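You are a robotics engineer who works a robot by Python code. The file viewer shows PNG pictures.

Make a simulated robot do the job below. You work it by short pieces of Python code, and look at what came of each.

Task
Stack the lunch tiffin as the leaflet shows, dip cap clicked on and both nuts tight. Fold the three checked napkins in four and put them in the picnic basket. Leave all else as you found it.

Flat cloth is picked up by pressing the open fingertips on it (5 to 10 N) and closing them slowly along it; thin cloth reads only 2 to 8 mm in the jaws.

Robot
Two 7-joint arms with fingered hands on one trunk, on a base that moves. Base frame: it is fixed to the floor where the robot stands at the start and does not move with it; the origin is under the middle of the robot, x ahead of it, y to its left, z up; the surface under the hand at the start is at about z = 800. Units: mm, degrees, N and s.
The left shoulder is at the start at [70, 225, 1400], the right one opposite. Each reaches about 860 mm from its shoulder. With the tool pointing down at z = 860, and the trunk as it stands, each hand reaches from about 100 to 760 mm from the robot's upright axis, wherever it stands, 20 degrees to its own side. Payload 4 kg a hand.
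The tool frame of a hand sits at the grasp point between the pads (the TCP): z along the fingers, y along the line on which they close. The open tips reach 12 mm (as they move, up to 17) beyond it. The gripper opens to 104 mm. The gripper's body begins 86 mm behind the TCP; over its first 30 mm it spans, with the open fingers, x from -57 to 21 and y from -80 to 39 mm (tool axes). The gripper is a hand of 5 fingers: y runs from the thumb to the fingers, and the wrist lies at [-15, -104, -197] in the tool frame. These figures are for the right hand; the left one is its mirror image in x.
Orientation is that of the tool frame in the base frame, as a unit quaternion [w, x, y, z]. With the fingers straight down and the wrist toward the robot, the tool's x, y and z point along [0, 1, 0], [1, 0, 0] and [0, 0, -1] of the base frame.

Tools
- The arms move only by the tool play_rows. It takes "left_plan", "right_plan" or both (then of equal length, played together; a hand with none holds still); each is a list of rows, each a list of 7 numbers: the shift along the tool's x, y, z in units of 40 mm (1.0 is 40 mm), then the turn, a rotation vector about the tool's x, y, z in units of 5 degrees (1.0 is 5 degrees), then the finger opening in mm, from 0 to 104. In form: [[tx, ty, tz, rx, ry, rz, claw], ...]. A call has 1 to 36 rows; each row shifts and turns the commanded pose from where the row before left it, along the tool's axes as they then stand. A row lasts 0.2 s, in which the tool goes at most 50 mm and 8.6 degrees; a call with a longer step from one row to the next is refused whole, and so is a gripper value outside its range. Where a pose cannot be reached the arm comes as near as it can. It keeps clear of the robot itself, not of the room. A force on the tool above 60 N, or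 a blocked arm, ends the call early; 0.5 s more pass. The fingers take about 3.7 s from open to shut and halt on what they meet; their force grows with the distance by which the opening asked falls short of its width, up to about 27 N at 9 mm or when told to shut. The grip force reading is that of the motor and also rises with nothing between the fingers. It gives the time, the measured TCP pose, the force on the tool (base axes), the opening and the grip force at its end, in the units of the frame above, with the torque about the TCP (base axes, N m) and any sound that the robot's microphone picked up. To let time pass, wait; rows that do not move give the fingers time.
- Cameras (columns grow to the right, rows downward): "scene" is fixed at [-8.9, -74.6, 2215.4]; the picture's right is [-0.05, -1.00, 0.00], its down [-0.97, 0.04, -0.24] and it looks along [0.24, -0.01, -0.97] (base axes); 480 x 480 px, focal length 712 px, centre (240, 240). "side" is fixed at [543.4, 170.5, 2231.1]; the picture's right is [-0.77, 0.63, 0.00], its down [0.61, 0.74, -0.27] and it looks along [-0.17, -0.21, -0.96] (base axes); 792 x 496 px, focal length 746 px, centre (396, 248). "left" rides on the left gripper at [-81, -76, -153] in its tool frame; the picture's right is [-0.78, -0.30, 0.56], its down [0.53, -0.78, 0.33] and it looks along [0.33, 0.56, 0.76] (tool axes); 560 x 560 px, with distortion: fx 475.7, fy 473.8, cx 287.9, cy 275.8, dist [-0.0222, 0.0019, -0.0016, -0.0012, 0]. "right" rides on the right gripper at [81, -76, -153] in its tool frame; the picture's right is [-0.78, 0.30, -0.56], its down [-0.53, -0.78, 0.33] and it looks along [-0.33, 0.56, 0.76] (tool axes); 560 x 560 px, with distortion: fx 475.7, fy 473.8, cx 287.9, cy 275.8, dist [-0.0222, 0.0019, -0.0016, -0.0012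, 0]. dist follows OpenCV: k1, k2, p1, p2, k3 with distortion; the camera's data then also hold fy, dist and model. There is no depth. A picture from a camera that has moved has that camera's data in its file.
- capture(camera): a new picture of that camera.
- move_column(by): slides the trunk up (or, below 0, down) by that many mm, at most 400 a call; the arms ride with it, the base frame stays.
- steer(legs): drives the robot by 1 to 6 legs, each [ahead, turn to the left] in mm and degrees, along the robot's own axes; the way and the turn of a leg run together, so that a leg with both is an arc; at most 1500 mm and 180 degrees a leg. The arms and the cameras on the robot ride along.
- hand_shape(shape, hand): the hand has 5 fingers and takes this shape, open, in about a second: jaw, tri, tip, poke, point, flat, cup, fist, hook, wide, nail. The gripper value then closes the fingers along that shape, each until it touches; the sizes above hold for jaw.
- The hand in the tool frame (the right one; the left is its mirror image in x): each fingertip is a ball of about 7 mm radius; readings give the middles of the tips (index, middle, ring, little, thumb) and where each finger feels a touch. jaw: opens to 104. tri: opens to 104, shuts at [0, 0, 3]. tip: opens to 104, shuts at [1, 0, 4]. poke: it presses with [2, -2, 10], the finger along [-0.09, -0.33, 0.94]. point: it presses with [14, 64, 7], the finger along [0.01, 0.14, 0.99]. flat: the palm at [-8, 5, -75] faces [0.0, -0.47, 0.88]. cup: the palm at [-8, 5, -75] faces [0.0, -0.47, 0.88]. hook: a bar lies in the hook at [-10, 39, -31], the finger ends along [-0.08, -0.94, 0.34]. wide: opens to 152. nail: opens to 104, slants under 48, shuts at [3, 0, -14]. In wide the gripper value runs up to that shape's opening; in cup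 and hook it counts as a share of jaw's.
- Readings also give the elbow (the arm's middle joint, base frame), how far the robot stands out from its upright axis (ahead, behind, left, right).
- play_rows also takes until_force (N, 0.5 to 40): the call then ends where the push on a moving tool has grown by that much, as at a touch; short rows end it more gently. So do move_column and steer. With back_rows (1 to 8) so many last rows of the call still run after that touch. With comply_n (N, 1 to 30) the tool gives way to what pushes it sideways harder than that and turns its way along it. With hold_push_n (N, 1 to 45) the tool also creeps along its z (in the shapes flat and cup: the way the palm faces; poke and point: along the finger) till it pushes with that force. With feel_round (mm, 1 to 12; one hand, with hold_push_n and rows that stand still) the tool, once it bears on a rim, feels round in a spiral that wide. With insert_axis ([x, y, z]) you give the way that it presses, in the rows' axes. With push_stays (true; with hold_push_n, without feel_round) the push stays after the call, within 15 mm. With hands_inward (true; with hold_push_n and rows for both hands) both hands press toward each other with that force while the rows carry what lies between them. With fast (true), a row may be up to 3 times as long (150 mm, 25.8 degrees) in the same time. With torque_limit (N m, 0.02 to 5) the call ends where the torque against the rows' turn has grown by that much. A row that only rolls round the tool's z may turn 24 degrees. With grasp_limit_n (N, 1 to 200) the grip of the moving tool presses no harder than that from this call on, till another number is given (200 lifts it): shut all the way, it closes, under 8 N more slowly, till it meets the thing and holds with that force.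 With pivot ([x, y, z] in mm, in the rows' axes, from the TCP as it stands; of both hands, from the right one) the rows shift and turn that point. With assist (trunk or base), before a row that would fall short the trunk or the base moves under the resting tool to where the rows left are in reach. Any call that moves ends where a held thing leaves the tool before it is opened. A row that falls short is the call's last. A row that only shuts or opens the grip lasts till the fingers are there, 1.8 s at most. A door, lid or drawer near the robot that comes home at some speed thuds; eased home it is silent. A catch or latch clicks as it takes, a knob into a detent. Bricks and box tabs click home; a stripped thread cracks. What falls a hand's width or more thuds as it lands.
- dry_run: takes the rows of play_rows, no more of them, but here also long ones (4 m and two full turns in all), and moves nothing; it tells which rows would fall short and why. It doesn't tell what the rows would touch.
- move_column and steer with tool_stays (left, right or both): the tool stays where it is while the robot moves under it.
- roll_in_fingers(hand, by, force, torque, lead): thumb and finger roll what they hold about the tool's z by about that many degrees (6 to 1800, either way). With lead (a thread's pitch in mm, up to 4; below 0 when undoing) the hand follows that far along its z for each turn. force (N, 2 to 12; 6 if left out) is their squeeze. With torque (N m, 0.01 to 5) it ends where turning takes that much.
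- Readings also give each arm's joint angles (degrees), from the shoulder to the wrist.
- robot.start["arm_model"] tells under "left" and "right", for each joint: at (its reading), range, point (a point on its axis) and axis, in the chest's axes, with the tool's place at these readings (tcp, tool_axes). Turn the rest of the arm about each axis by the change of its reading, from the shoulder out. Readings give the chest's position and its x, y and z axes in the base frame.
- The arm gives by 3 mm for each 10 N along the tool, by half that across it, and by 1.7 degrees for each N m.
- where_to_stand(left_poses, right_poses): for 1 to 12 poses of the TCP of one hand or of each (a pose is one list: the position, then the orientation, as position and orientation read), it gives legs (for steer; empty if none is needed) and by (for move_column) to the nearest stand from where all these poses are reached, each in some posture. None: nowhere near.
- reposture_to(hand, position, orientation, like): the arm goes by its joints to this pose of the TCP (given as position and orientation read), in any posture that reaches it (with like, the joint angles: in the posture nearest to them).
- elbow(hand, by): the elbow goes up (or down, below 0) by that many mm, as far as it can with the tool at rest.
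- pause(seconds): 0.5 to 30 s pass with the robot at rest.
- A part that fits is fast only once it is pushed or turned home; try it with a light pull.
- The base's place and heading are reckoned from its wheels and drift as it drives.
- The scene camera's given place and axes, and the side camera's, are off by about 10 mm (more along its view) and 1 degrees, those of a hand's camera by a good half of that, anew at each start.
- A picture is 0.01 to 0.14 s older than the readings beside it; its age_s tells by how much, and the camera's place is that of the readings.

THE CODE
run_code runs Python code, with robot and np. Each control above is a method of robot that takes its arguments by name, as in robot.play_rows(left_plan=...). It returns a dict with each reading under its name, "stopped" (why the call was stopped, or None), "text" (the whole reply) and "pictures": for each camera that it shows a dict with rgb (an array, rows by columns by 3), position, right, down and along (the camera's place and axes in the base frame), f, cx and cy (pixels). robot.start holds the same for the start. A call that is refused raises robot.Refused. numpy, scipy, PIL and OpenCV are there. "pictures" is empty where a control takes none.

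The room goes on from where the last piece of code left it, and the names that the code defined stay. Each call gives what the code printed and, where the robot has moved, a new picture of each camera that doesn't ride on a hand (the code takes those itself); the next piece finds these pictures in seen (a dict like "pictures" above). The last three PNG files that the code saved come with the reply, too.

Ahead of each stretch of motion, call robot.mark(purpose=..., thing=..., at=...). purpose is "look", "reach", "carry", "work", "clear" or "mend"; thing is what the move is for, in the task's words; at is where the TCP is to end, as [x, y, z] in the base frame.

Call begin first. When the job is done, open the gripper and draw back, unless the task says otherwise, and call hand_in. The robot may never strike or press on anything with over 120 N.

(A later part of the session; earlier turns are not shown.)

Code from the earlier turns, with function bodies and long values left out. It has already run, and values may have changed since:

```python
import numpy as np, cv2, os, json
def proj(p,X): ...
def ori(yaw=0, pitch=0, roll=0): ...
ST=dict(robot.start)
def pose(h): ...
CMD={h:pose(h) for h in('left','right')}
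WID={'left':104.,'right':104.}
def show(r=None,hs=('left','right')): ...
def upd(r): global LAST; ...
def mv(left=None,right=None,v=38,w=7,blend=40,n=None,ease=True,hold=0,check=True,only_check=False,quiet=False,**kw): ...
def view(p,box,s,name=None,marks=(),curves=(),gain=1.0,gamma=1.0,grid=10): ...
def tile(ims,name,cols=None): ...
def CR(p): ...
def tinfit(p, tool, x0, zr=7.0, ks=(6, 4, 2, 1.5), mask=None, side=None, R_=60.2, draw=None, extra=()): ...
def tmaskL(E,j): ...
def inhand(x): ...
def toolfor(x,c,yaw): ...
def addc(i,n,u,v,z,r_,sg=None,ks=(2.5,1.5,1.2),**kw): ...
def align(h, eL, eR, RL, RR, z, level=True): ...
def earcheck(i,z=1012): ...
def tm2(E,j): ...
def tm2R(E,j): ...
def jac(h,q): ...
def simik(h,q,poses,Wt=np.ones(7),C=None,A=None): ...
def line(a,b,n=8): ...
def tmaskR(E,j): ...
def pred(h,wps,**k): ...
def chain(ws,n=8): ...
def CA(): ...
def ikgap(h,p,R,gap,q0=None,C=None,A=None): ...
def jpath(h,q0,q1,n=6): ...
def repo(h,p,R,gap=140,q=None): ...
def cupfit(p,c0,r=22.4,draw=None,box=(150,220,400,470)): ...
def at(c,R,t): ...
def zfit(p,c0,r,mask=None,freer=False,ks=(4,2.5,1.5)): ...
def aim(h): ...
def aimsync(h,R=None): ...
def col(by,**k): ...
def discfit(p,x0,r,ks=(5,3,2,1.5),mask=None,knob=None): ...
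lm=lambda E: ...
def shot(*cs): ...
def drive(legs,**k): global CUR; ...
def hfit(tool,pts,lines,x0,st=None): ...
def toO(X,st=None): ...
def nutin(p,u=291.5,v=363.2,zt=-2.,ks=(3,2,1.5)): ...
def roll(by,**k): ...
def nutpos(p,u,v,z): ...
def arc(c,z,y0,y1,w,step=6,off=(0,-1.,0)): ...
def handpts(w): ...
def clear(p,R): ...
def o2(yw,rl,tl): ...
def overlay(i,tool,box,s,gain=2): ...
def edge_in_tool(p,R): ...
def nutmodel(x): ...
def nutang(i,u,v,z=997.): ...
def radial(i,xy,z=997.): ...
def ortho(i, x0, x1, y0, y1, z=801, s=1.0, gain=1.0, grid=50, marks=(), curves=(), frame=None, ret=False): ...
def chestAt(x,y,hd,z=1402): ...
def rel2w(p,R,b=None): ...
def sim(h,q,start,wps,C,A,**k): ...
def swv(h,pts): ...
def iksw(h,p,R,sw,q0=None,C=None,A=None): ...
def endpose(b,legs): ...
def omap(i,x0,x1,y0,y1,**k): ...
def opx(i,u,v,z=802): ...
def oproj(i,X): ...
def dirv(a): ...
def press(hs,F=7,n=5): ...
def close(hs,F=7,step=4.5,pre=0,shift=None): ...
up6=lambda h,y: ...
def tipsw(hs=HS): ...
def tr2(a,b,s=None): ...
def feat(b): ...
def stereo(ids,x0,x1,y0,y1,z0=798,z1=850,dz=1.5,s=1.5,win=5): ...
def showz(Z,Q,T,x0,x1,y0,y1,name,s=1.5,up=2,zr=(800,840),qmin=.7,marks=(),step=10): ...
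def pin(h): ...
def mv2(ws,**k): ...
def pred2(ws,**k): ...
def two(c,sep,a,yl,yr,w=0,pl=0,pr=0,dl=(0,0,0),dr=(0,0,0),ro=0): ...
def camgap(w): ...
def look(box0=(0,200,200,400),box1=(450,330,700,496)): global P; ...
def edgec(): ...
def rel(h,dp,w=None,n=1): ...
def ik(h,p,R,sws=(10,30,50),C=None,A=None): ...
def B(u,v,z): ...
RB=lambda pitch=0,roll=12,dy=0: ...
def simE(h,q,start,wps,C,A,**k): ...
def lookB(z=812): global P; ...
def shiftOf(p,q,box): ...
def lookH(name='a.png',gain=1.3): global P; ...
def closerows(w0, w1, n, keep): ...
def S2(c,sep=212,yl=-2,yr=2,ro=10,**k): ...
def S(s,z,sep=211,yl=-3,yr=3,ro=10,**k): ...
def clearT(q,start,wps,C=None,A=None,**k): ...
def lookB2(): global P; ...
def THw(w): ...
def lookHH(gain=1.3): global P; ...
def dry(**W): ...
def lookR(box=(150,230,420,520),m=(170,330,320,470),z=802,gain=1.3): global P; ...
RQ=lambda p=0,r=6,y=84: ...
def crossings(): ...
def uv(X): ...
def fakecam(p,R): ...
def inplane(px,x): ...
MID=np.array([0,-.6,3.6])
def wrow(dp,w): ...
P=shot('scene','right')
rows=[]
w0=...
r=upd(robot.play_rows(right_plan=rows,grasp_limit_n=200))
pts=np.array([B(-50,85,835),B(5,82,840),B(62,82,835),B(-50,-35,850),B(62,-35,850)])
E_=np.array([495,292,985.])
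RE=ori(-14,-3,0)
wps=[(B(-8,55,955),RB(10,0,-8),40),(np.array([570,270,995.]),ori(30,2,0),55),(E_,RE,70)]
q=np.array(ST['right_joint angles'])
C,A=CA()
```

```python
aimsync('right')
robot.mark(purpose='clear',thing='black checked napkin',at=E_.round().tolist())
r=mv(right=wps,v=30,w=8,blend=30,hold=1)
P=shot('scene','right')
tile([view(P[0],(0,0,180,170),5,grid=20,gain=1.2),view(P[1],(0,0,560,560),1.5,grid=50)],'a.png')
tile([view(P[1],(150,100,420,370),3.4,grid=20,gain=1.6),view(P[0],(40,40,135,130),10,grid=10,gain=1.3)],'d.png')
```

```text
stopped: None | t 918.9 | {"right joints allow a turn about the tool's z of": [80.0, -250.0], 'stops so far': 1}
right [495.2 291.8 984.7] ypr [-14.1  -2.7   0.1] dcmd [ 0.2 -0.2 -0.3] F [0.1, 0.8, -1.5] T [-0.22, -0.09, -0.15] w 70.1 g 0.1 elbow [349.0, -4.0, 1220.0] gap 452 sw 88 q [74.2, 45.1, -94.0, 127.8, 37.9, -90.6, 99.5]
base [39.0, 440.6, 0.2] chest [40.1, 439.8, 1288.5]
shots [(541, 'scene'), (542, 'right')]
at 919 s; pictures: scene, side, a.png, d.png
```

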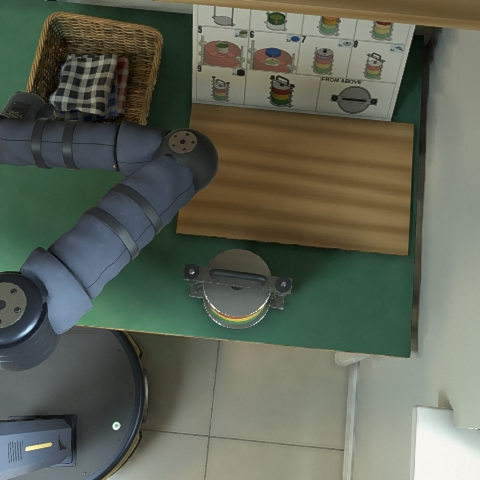

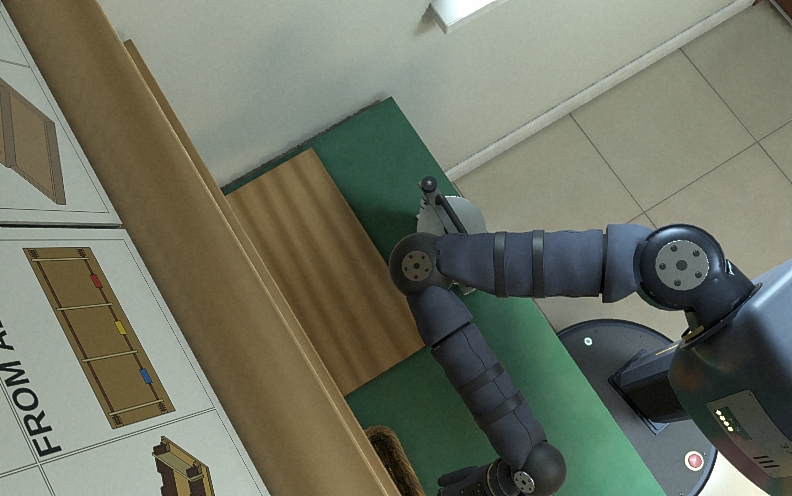

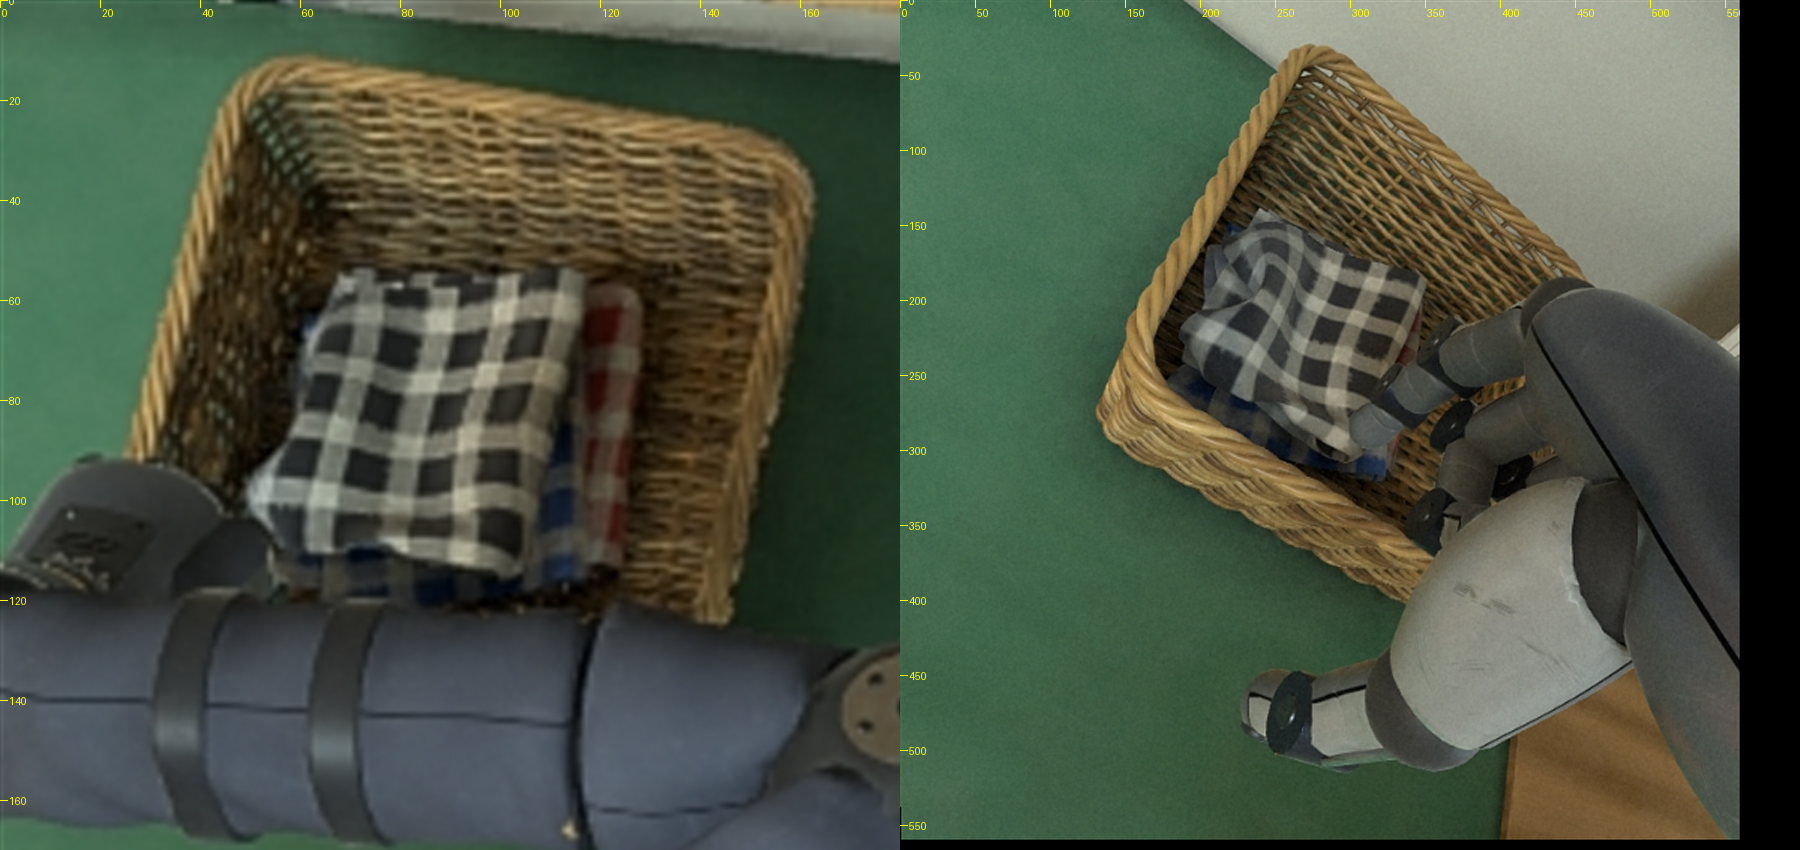

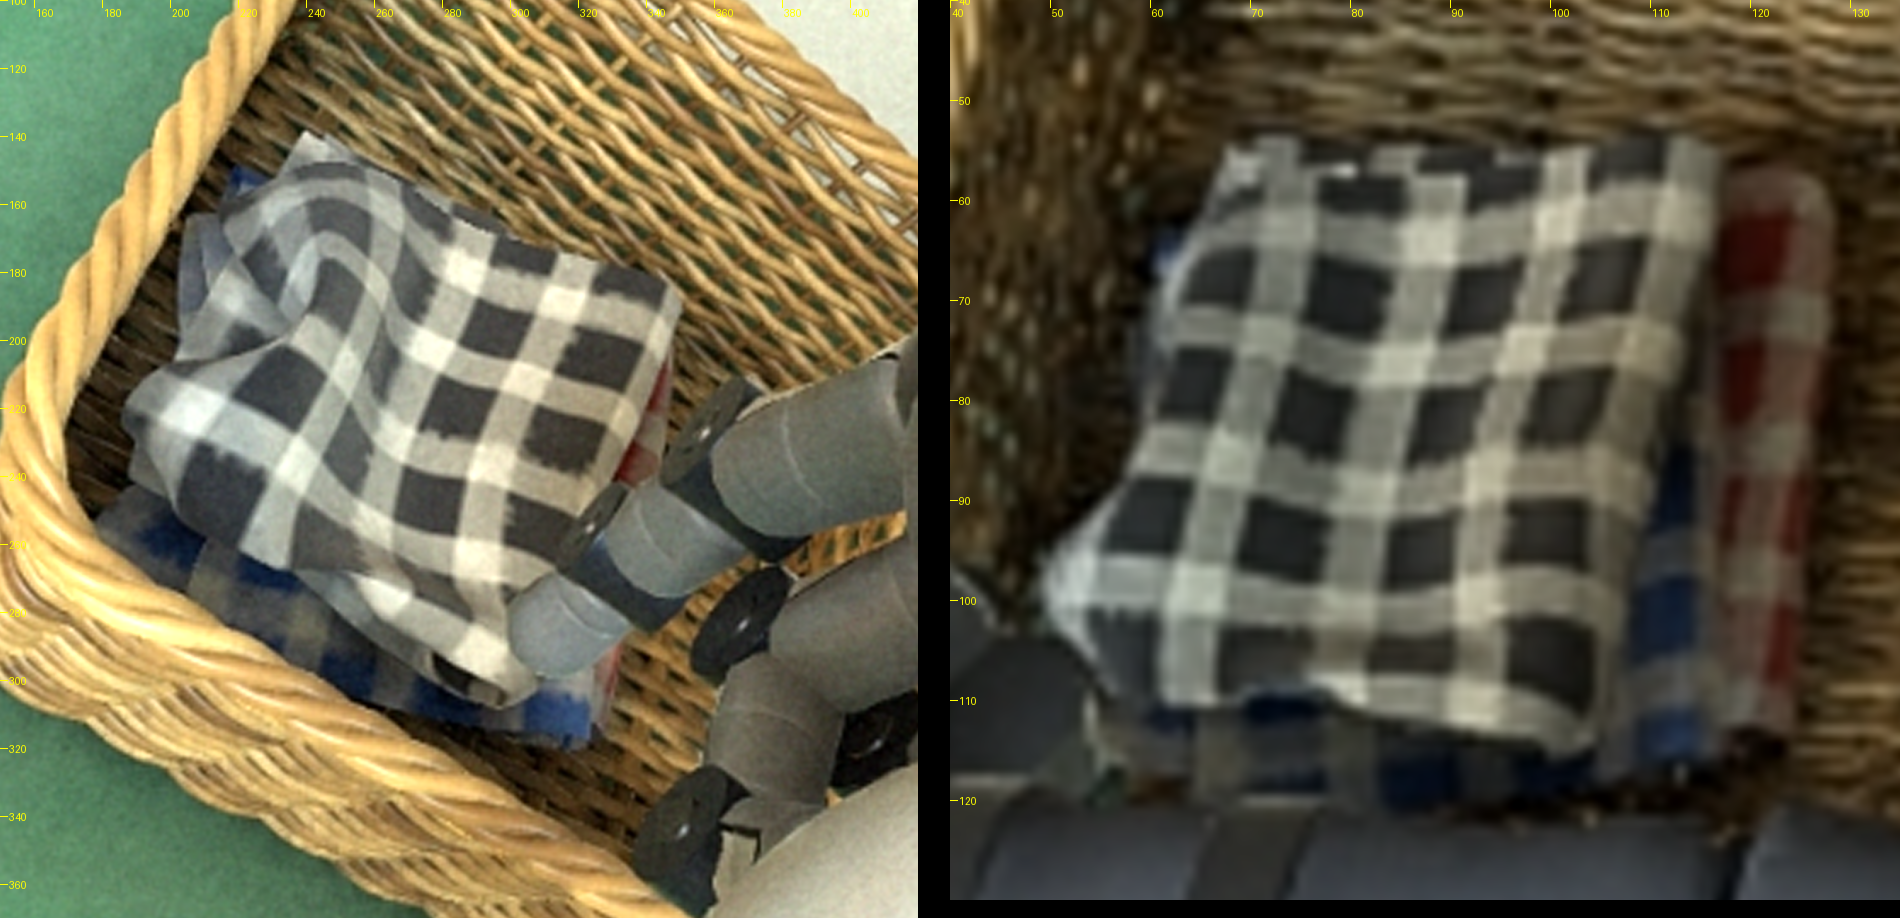

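```python
ims=[shot('right') for _ in range(6)]
pa=dict(ims[0]);pa['rgb']=np.mean([i['rgb'].astype(float) for i in ims],0).round().astype(np.uint8)
tile([view(pa,(170,130,290,290),6.5,grid=10,gain=1.9),view(pa,(170,130,360,330),5,grid=20,gain=1.6)],'d.png')
Z,Q,T=stereo([540,542],580,730,160,305,z0=820,z1=880,dz=1,s=2,win=4)
showz(Z,Q,T,580,730,160,305,'c.png',s=2,zr=(825,870),up=3,qmin=.7)
```

```text
shots [(543, 'right')]
shots [(544, 'right')]
shots [(545, 'right')]
shots [(546, 'right')]
shots [(547, 'right')]
shots [(548, 'right')]
at 919 s; pictures: d.png, c.png
```

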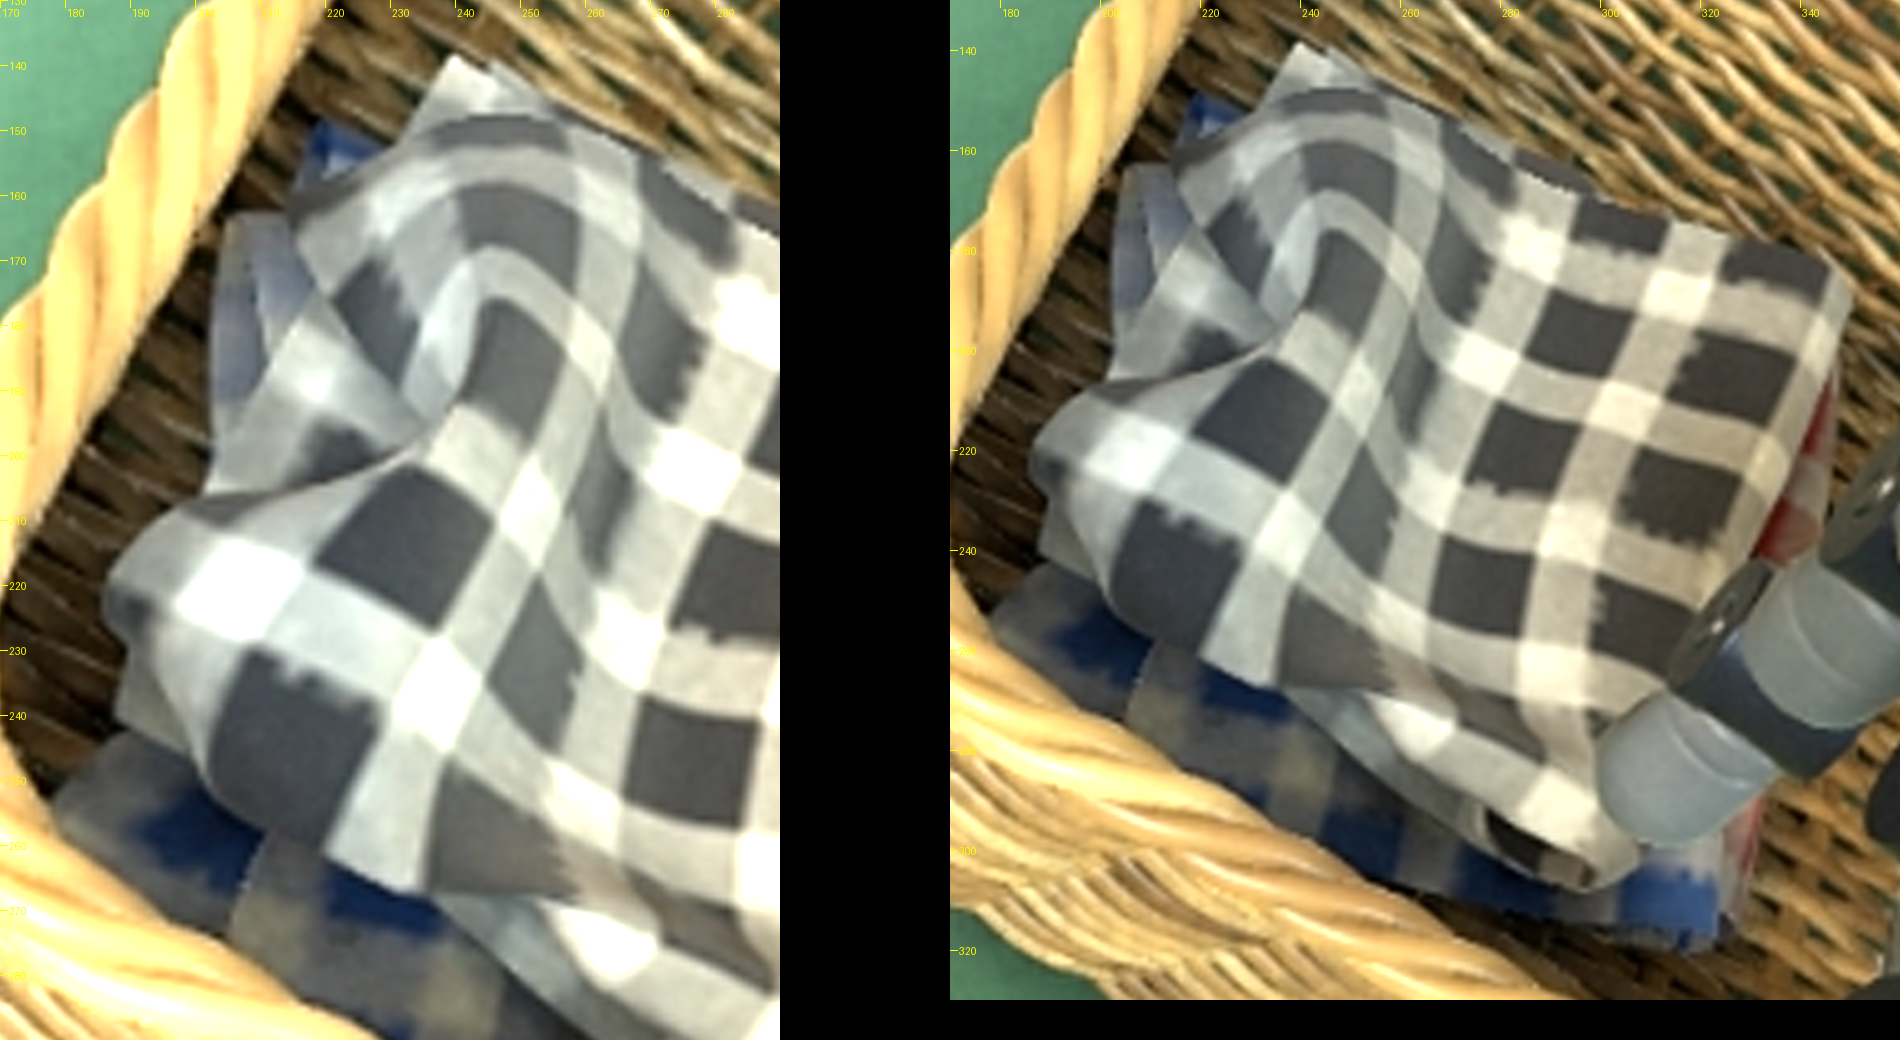

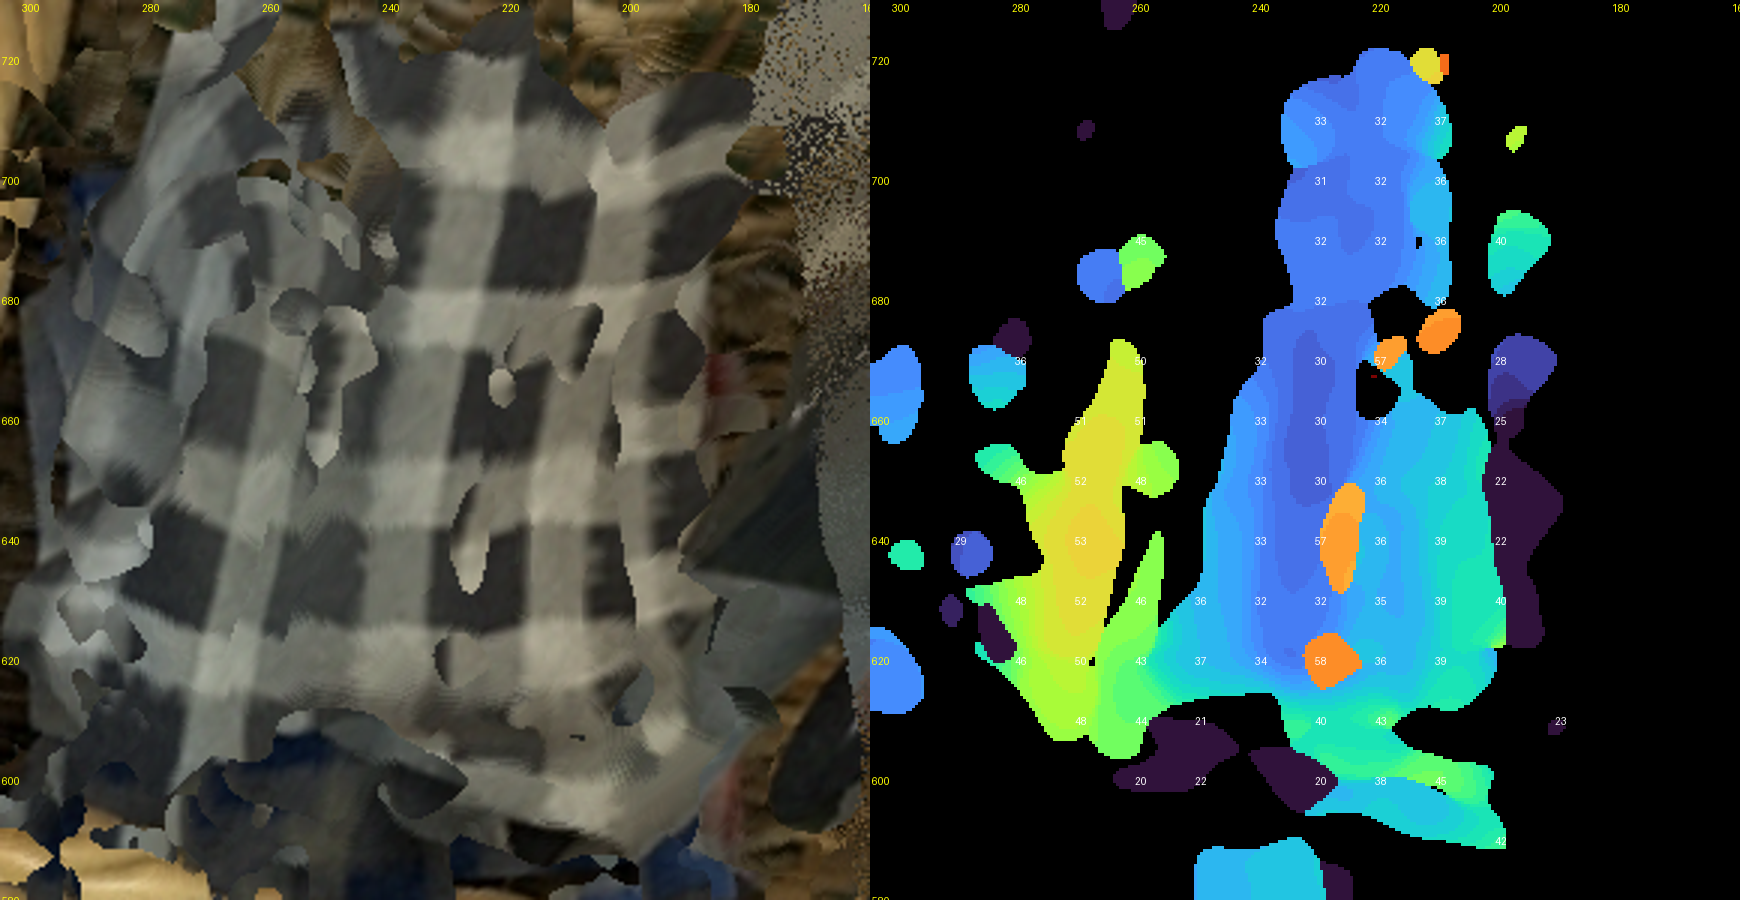

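```python
for nm,px,z in [('top far corner',(215,163),832),('tail far corner',(240,139),830),('tail far corner 2',(246,140),828),('tail near corner',(188,240),826),('top near bulge',(187,221),836),('top near spine',(203,252),836),('fold far',(347,186),845),('fold near',(300,307),840)]:
    print(nm,uv(opx(542,*px,z)))
S_=shot('scene','side','left')
tile([view(S_[0],(170,230,310,345),6,grid=20),view(S_[1],(380,160,520,300),5,grid=20)],'a.png')
tile([view(S_[2],(0,0,560,560),1.4,grid=100),view(S_[0],(0,0,480,480),1.7,grid=100)],'b.png')
show(None)
```

```text
top far corner [20.6, 104.6, 832.0]
tail far corner [60.4, 95.3, 830.0]
tail far corner 2 [65.7, 89.9, 828.0]
tail near corner [-51.2, 94.1, 826.0]
top near bulge [-43.6, 103.1, 836.0]
top near spine [-58.8, 82.0, 836.0]
fold far [80.8, -11.9, 845.0]
fold near [-56.7, -7.9, 840.0]
shots [(549, 'scene'), (550, 'side'), (551, 'left')]
left [489.6 775.2 868.9] ypr [-68.   26.1   0.5] dcmd [-0.4  0.2 -1.1] F [-3.6, 0.4, 2.1] T [0.24, -0.31, 0.39] w 46.2 g 0.0 elbow [160.0, 957.0, 1143.0] gap 1379 sw 92 q [14.0, 64.3, -39.0, 78.7, 141.7, -55.4, -103.8]
right [495.2 291.8 984.7] ypr [-14.1  -2.7   0.1] dcmd [ 0.2 -0.2 -0.3] F [0.1, 0.8, -1.5] T [-0.22, -0.09, -0.15] w 70.1 g 0.1 elbow [349.0, -4.0, 1220.0] gap 452 sw 88 q [74.2, 45.1, -94.0, 127.8, 37.9, -90.6, 99.5]
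base [39.0, 440.6, 0.2] chest [40.1, 439.8, 1288.5]
at 919 s; pictures: a.png, b.png
```

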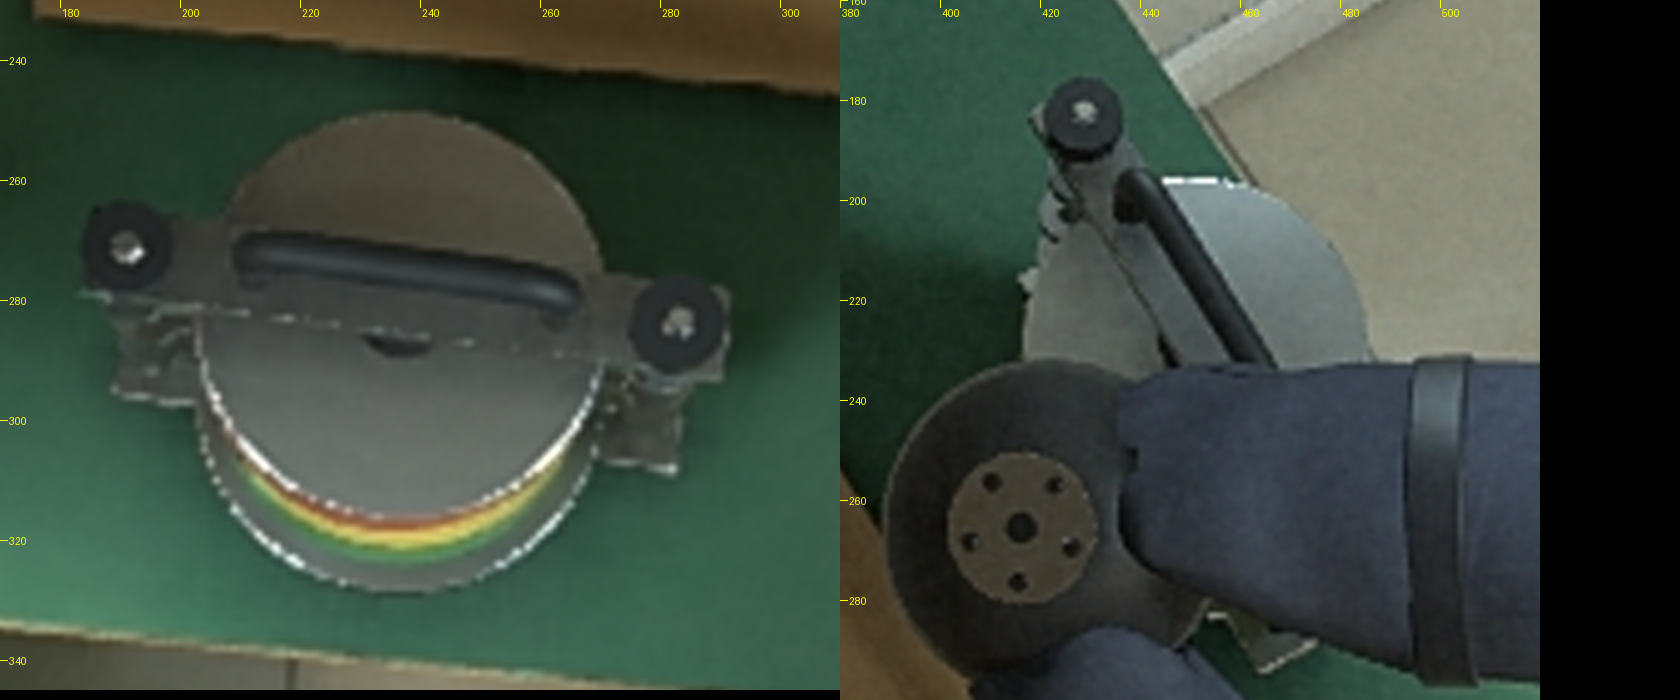

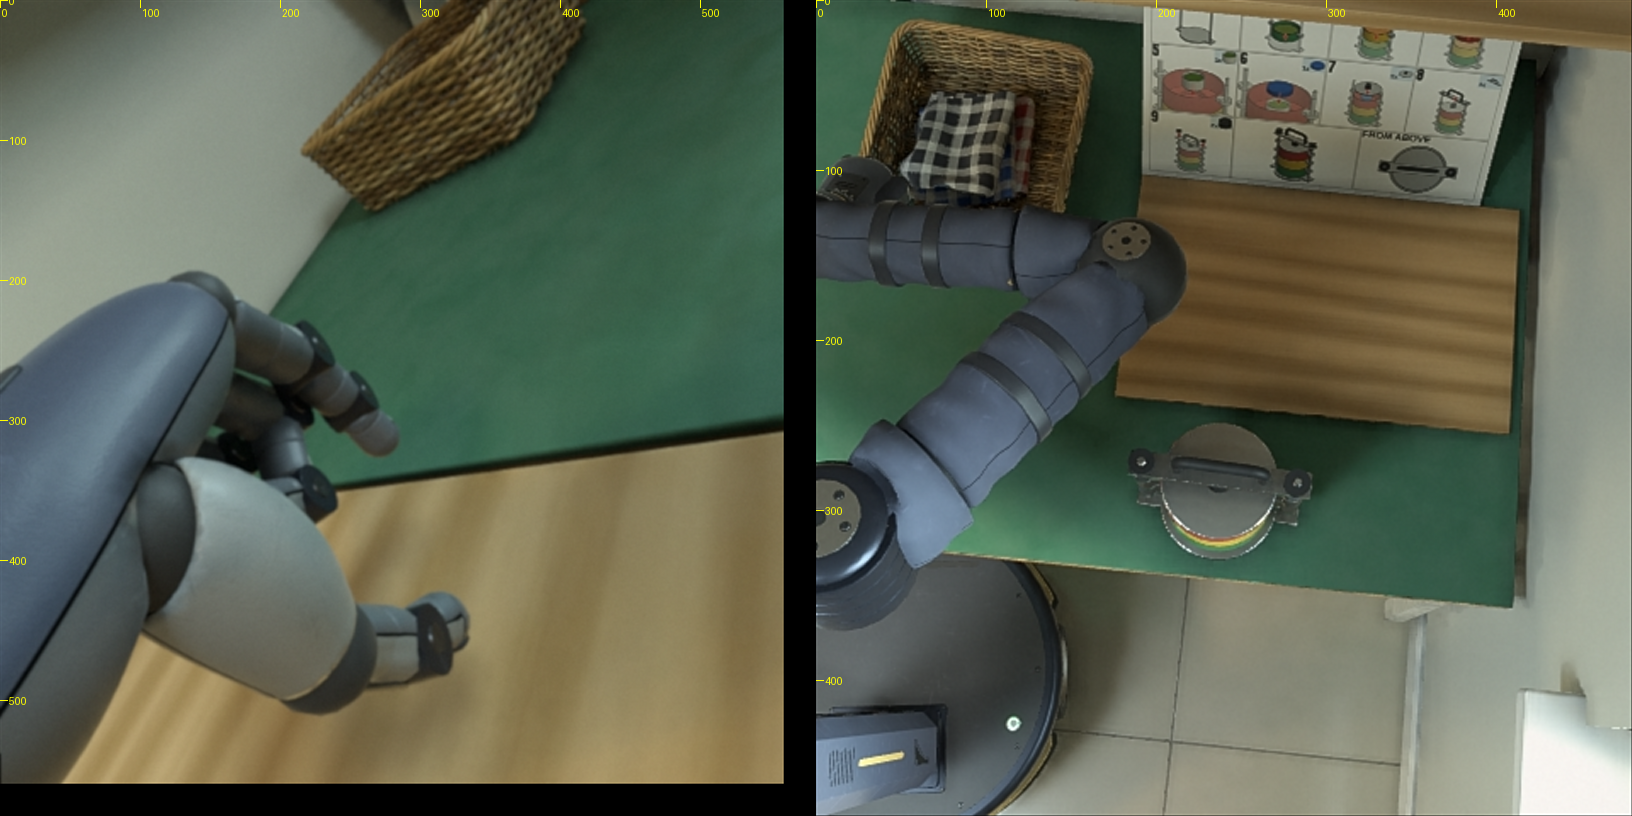

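```python
aimsync('right')
R1=RB(4,0)
wps=[(np.array([575,268,995.]),ori(32,2,0),50),(B(22,55,955),RB(4,0,-6),32),(B(33,60,882),R1,26)]
q=np.array(ST['right_joint angles']);C,A=CA()
simE('right',q,CMD['right'],wps,C,A,v=30,w=8,blend=30);clearT(q,CMD['right'],wps,v=30,w=8,blend=30)
robot.mark(purpose='mend',thing='black checked napkin',at=wps[-1][0].round().tolist())
r=mv(right=wps,v=30,w=8,blend=30,hold=1)
P=shot('scene','right')
tile([view(P[1],(100,170,480,550),2.4,grid=20,gain=1.6),view(P[1],(0,0,560,560),1.6,grid=50,gain=1.3)],'d.png')
```

```text
right margin [86. 51. 45. 17. 38. 28. 77.] elbows [[344.0, -10.0, 1224.0], [318.0, -38.0, 1242.0], [312.0, -45.0, 1259.0], [343.0, -17.0, 1248.0], [383.0, 52.0, 1195.0]] [ 391.   81. 1177.]
tiffin clearance 176
stopped: None | t 922.5 | {"right joints allow a turn about the tool's z of": [40.0, -10.0], 'stops so far': 1}
right [688.5 247.1 882. ] ypr [78.5  4.  -0.2] dcmd [ 0.2 -0.1  0. ] F [-1.0, 0.0, -0.8] T [0.0, -0.1, -0.1] w 24.7 g 0.0 elbow [391.0, 83.0, 1174.0] gap 543 sw 88 q [67.1, 27.2, -84.0, 39.3, 124.0, -60.4, -84.2]
base [39.0, 440.6, 0.2] chest [39.9, 439.5, 1289.5]
shots [(552, 'scene'), (553, 'right')]
at 923 s; pictures: scene, side, d.png
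```

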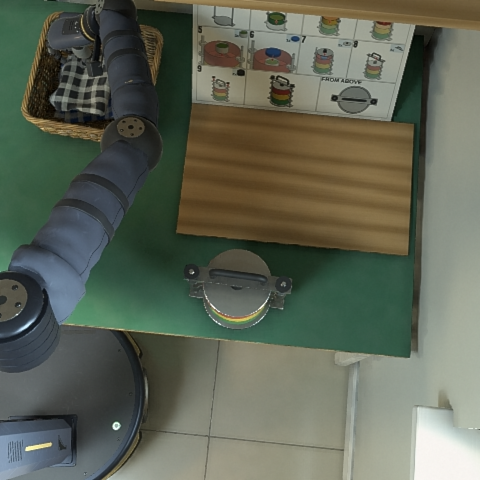

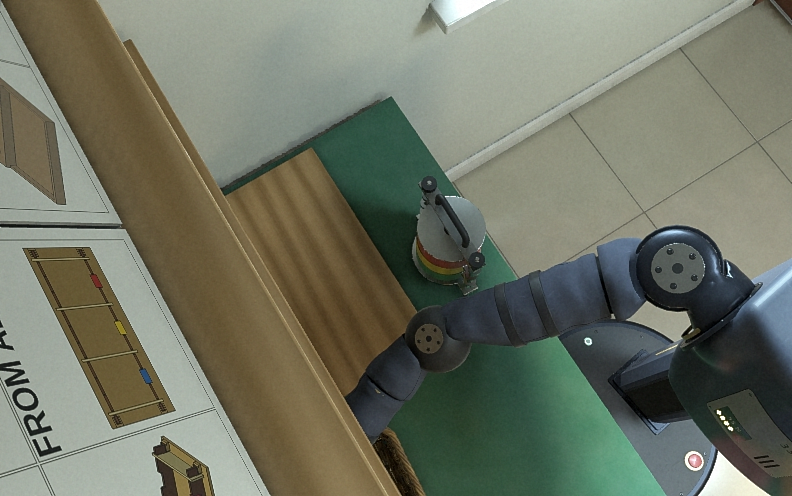

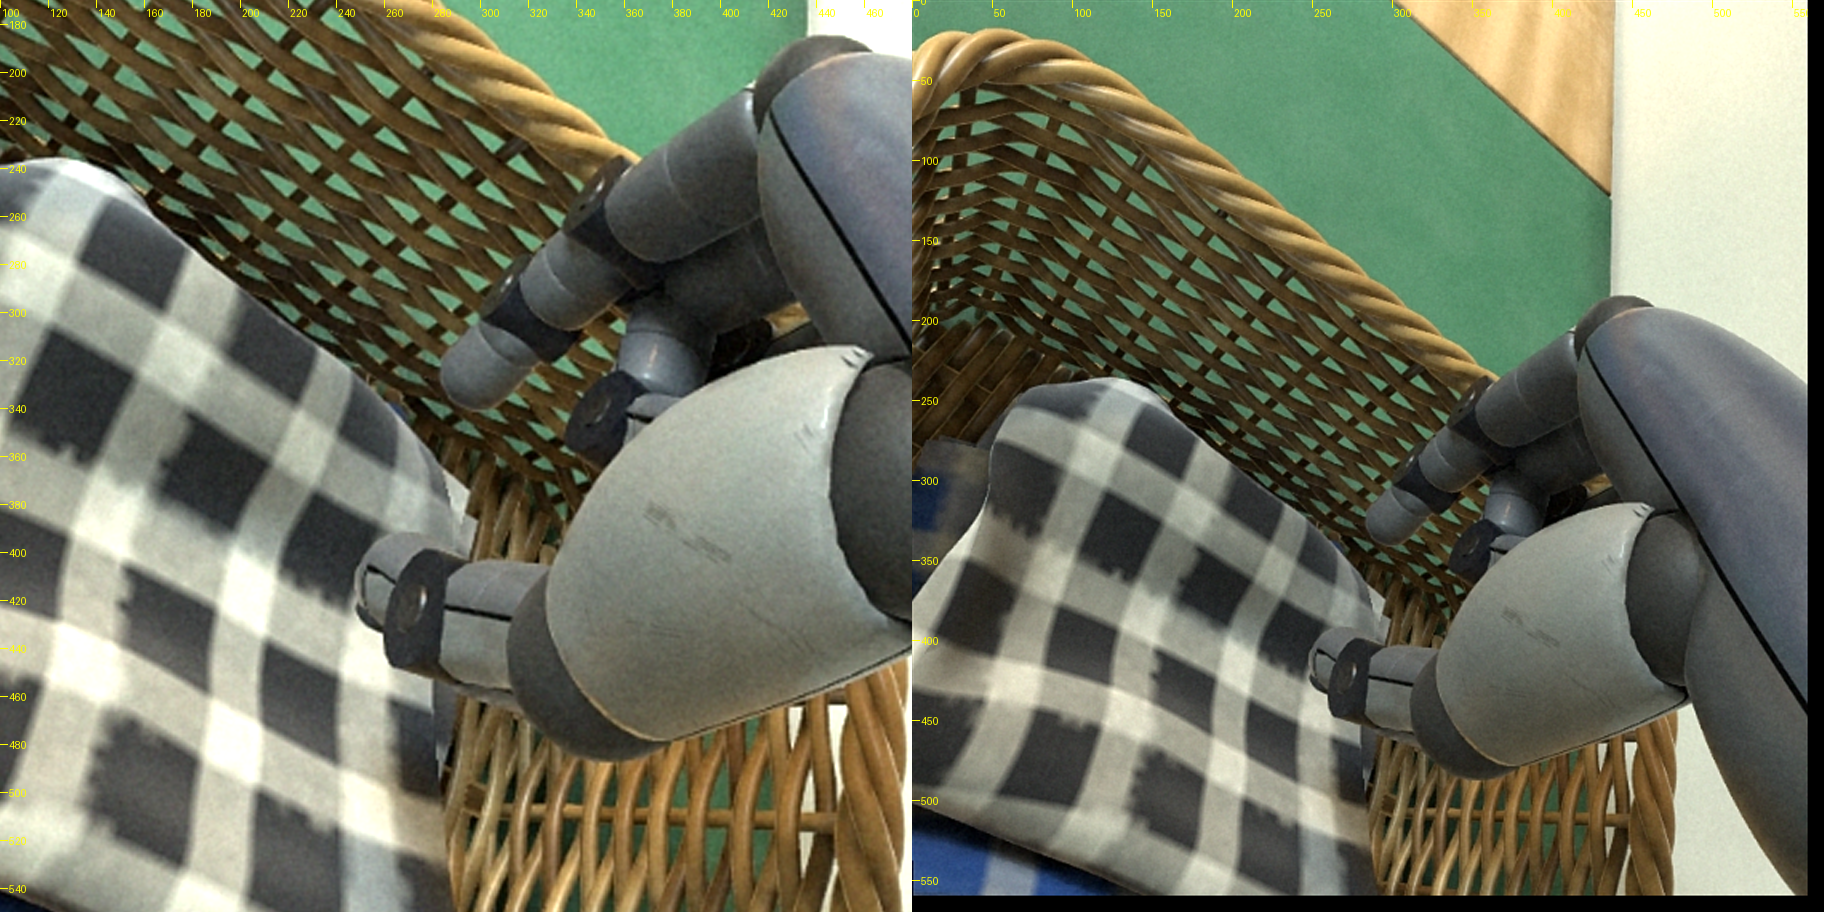

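```python
# stripe 7/8 crossings: in 553, 542, 540
for nm,a,b,c in [('78 c12',(110,285),(236,236),(183,343)),('78 c23',(170,318),(250,207),(240,372)),('78 c34',(222,358),(260,186),(292,405)),('78 c45',(265,388),(262,162),None),('67 c34',(200,418),(277,203),None),('67 c23',(145,385),(265,228),(222,445))]:
    print(nm,uv(tr2(a,b,[553,542])[0]),tr2(a,b,[553,542])[1],None if c is None else (uv(tr2(a,c,[553,540])[0]),tr2(a,c,[553,540])[1]))
Z,Q,T=stereo([542,553],610,740,190,305,z0=818,z1=872,dz=1,s=2,win=4)
showz(Z,Q,T,610,740,190,305,'c.png',s=2,zr=(825,865),up=3,qmin=.7,marks=[B(33,82,0),B(33,43,0)])
```

```text
78 c12 [-38.2, 66.7, 846.3] [0.7, 0.7] ([-38.8, 66.1, 846.7], [0.1, 0.1])
78 c23 [-10.0, 66.8, 848.9] [1.0, 1.0] ([-11.0, 66.2, 849.0], [0.2, 0.2])
78 c34 [19.8, 65.3, 843.0] [0.3, 0.3] ([15.6, 60.7, 853.3], [0.8, 0.8])
78 c45 [51.9, 69.2, 831.9] [0.4, 0.4] None
67 c34 [26.2, 40.9, 829.9] [0.0, 0.0] None
67 c23 [-3.3, 42.3, 829.7] [0.3, 0.3] ([-3.9, 40.9, 833.8], [0.1, 0.1])
at 923 s; pictures: c.png
```

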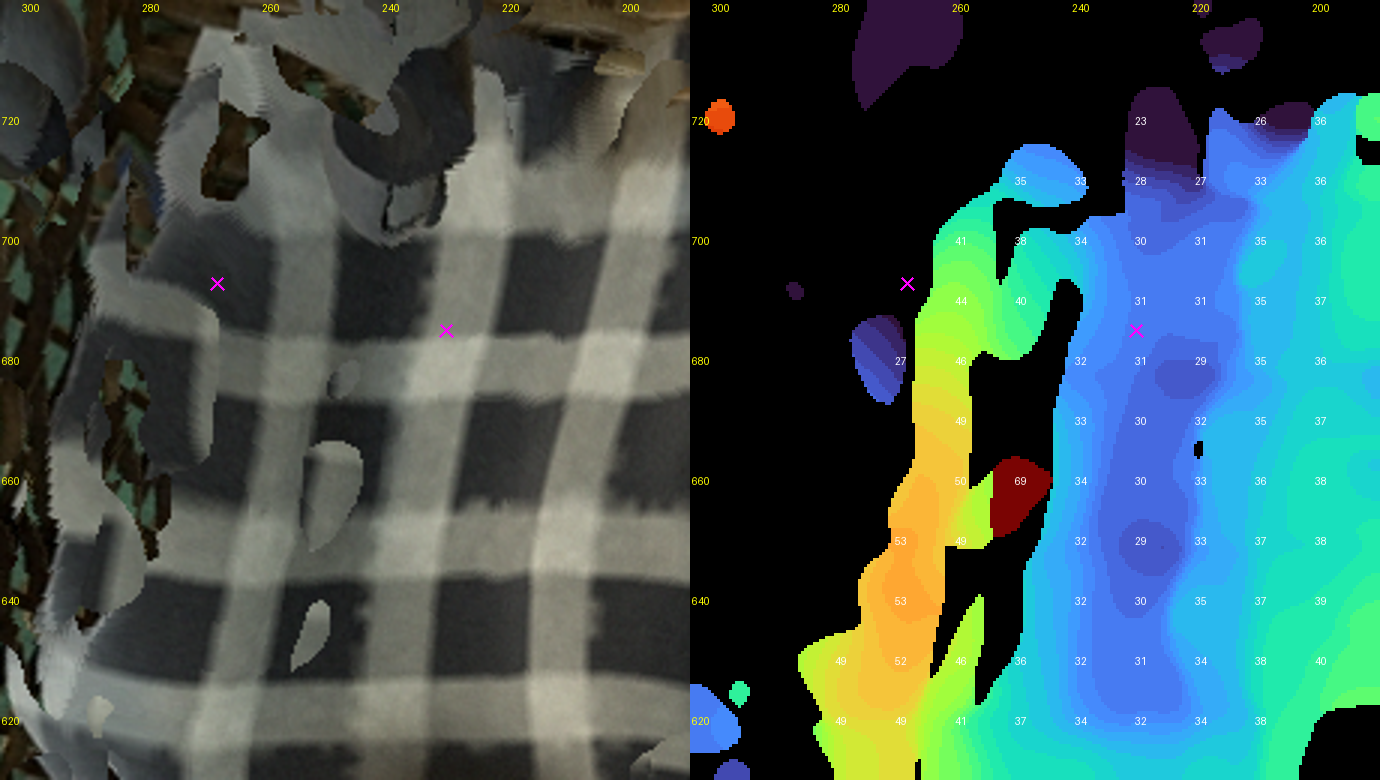

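```python
aimsync('right')
R1=RB(3,0)
g=at(B(-3,68.5,845),R1,MID)
wps=[(at(B(-1,67,872),R1,MID),R1,23),(g,R1,23)]
robot.mark(purpose='mend',thing='black checked napkin',at=g.round().tolist())
r=mv(right=wps,v=11,blend=10,hold=2,until_force=8);tipsw(('right',))
tp,tR=pose('right');print([uv(tp+tR@np.array(ST['right_fingertips'][k])) for k in(0,4)])
P=shot('scene','right')
tile([view(P[1],(100,170,480,550),2.4,grid=20,gain=1.6),view(P[0],(35,35,135,125),9,grid=10,gain=1.3)],'d.png')
```

```text
stopped: None | t 925.5 | {'left_mean force': [-2.86, 0.07, 1.72], 'right_mean force': [1.49, 1.6, -0.06], "right joints allow a turn about the tool's z of": [30.0, -30.0], 'stops so far': 1}
right [655.2 263.7 848.6] ypr [78.4  3.  -0.1] dcmd [ 0.4  0.6 -0. ] F [1.4, 1.7, 0.1] T [-0.25, 0.2, 0.13] w 23.6 g 0.1 elbow [373.0, 62.0, 1158.0] gap 520 sw 89 q [62.9, 31.1, -84.9, 50.9, 119.9, -52.9, -78.9]
base [39.0, 440.6, 0.2] chest [40.1, 439.7, 1289.4]
right tips [[659.1, 283.6, 846.1], [651.5, 244.9, 844.8]] tool [[0.2, 20.1, 3.6], [-0.2, -19.3, 2.8]] T tool [0.29, 0.15, -0.12]
[[-2.9, 89.8, 846.1], [-2.6, 50.4, 844.8]]
shots [(554, 'scene'), (555, 'right')]
at 926 s; pictures: scene, side, d.png
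```

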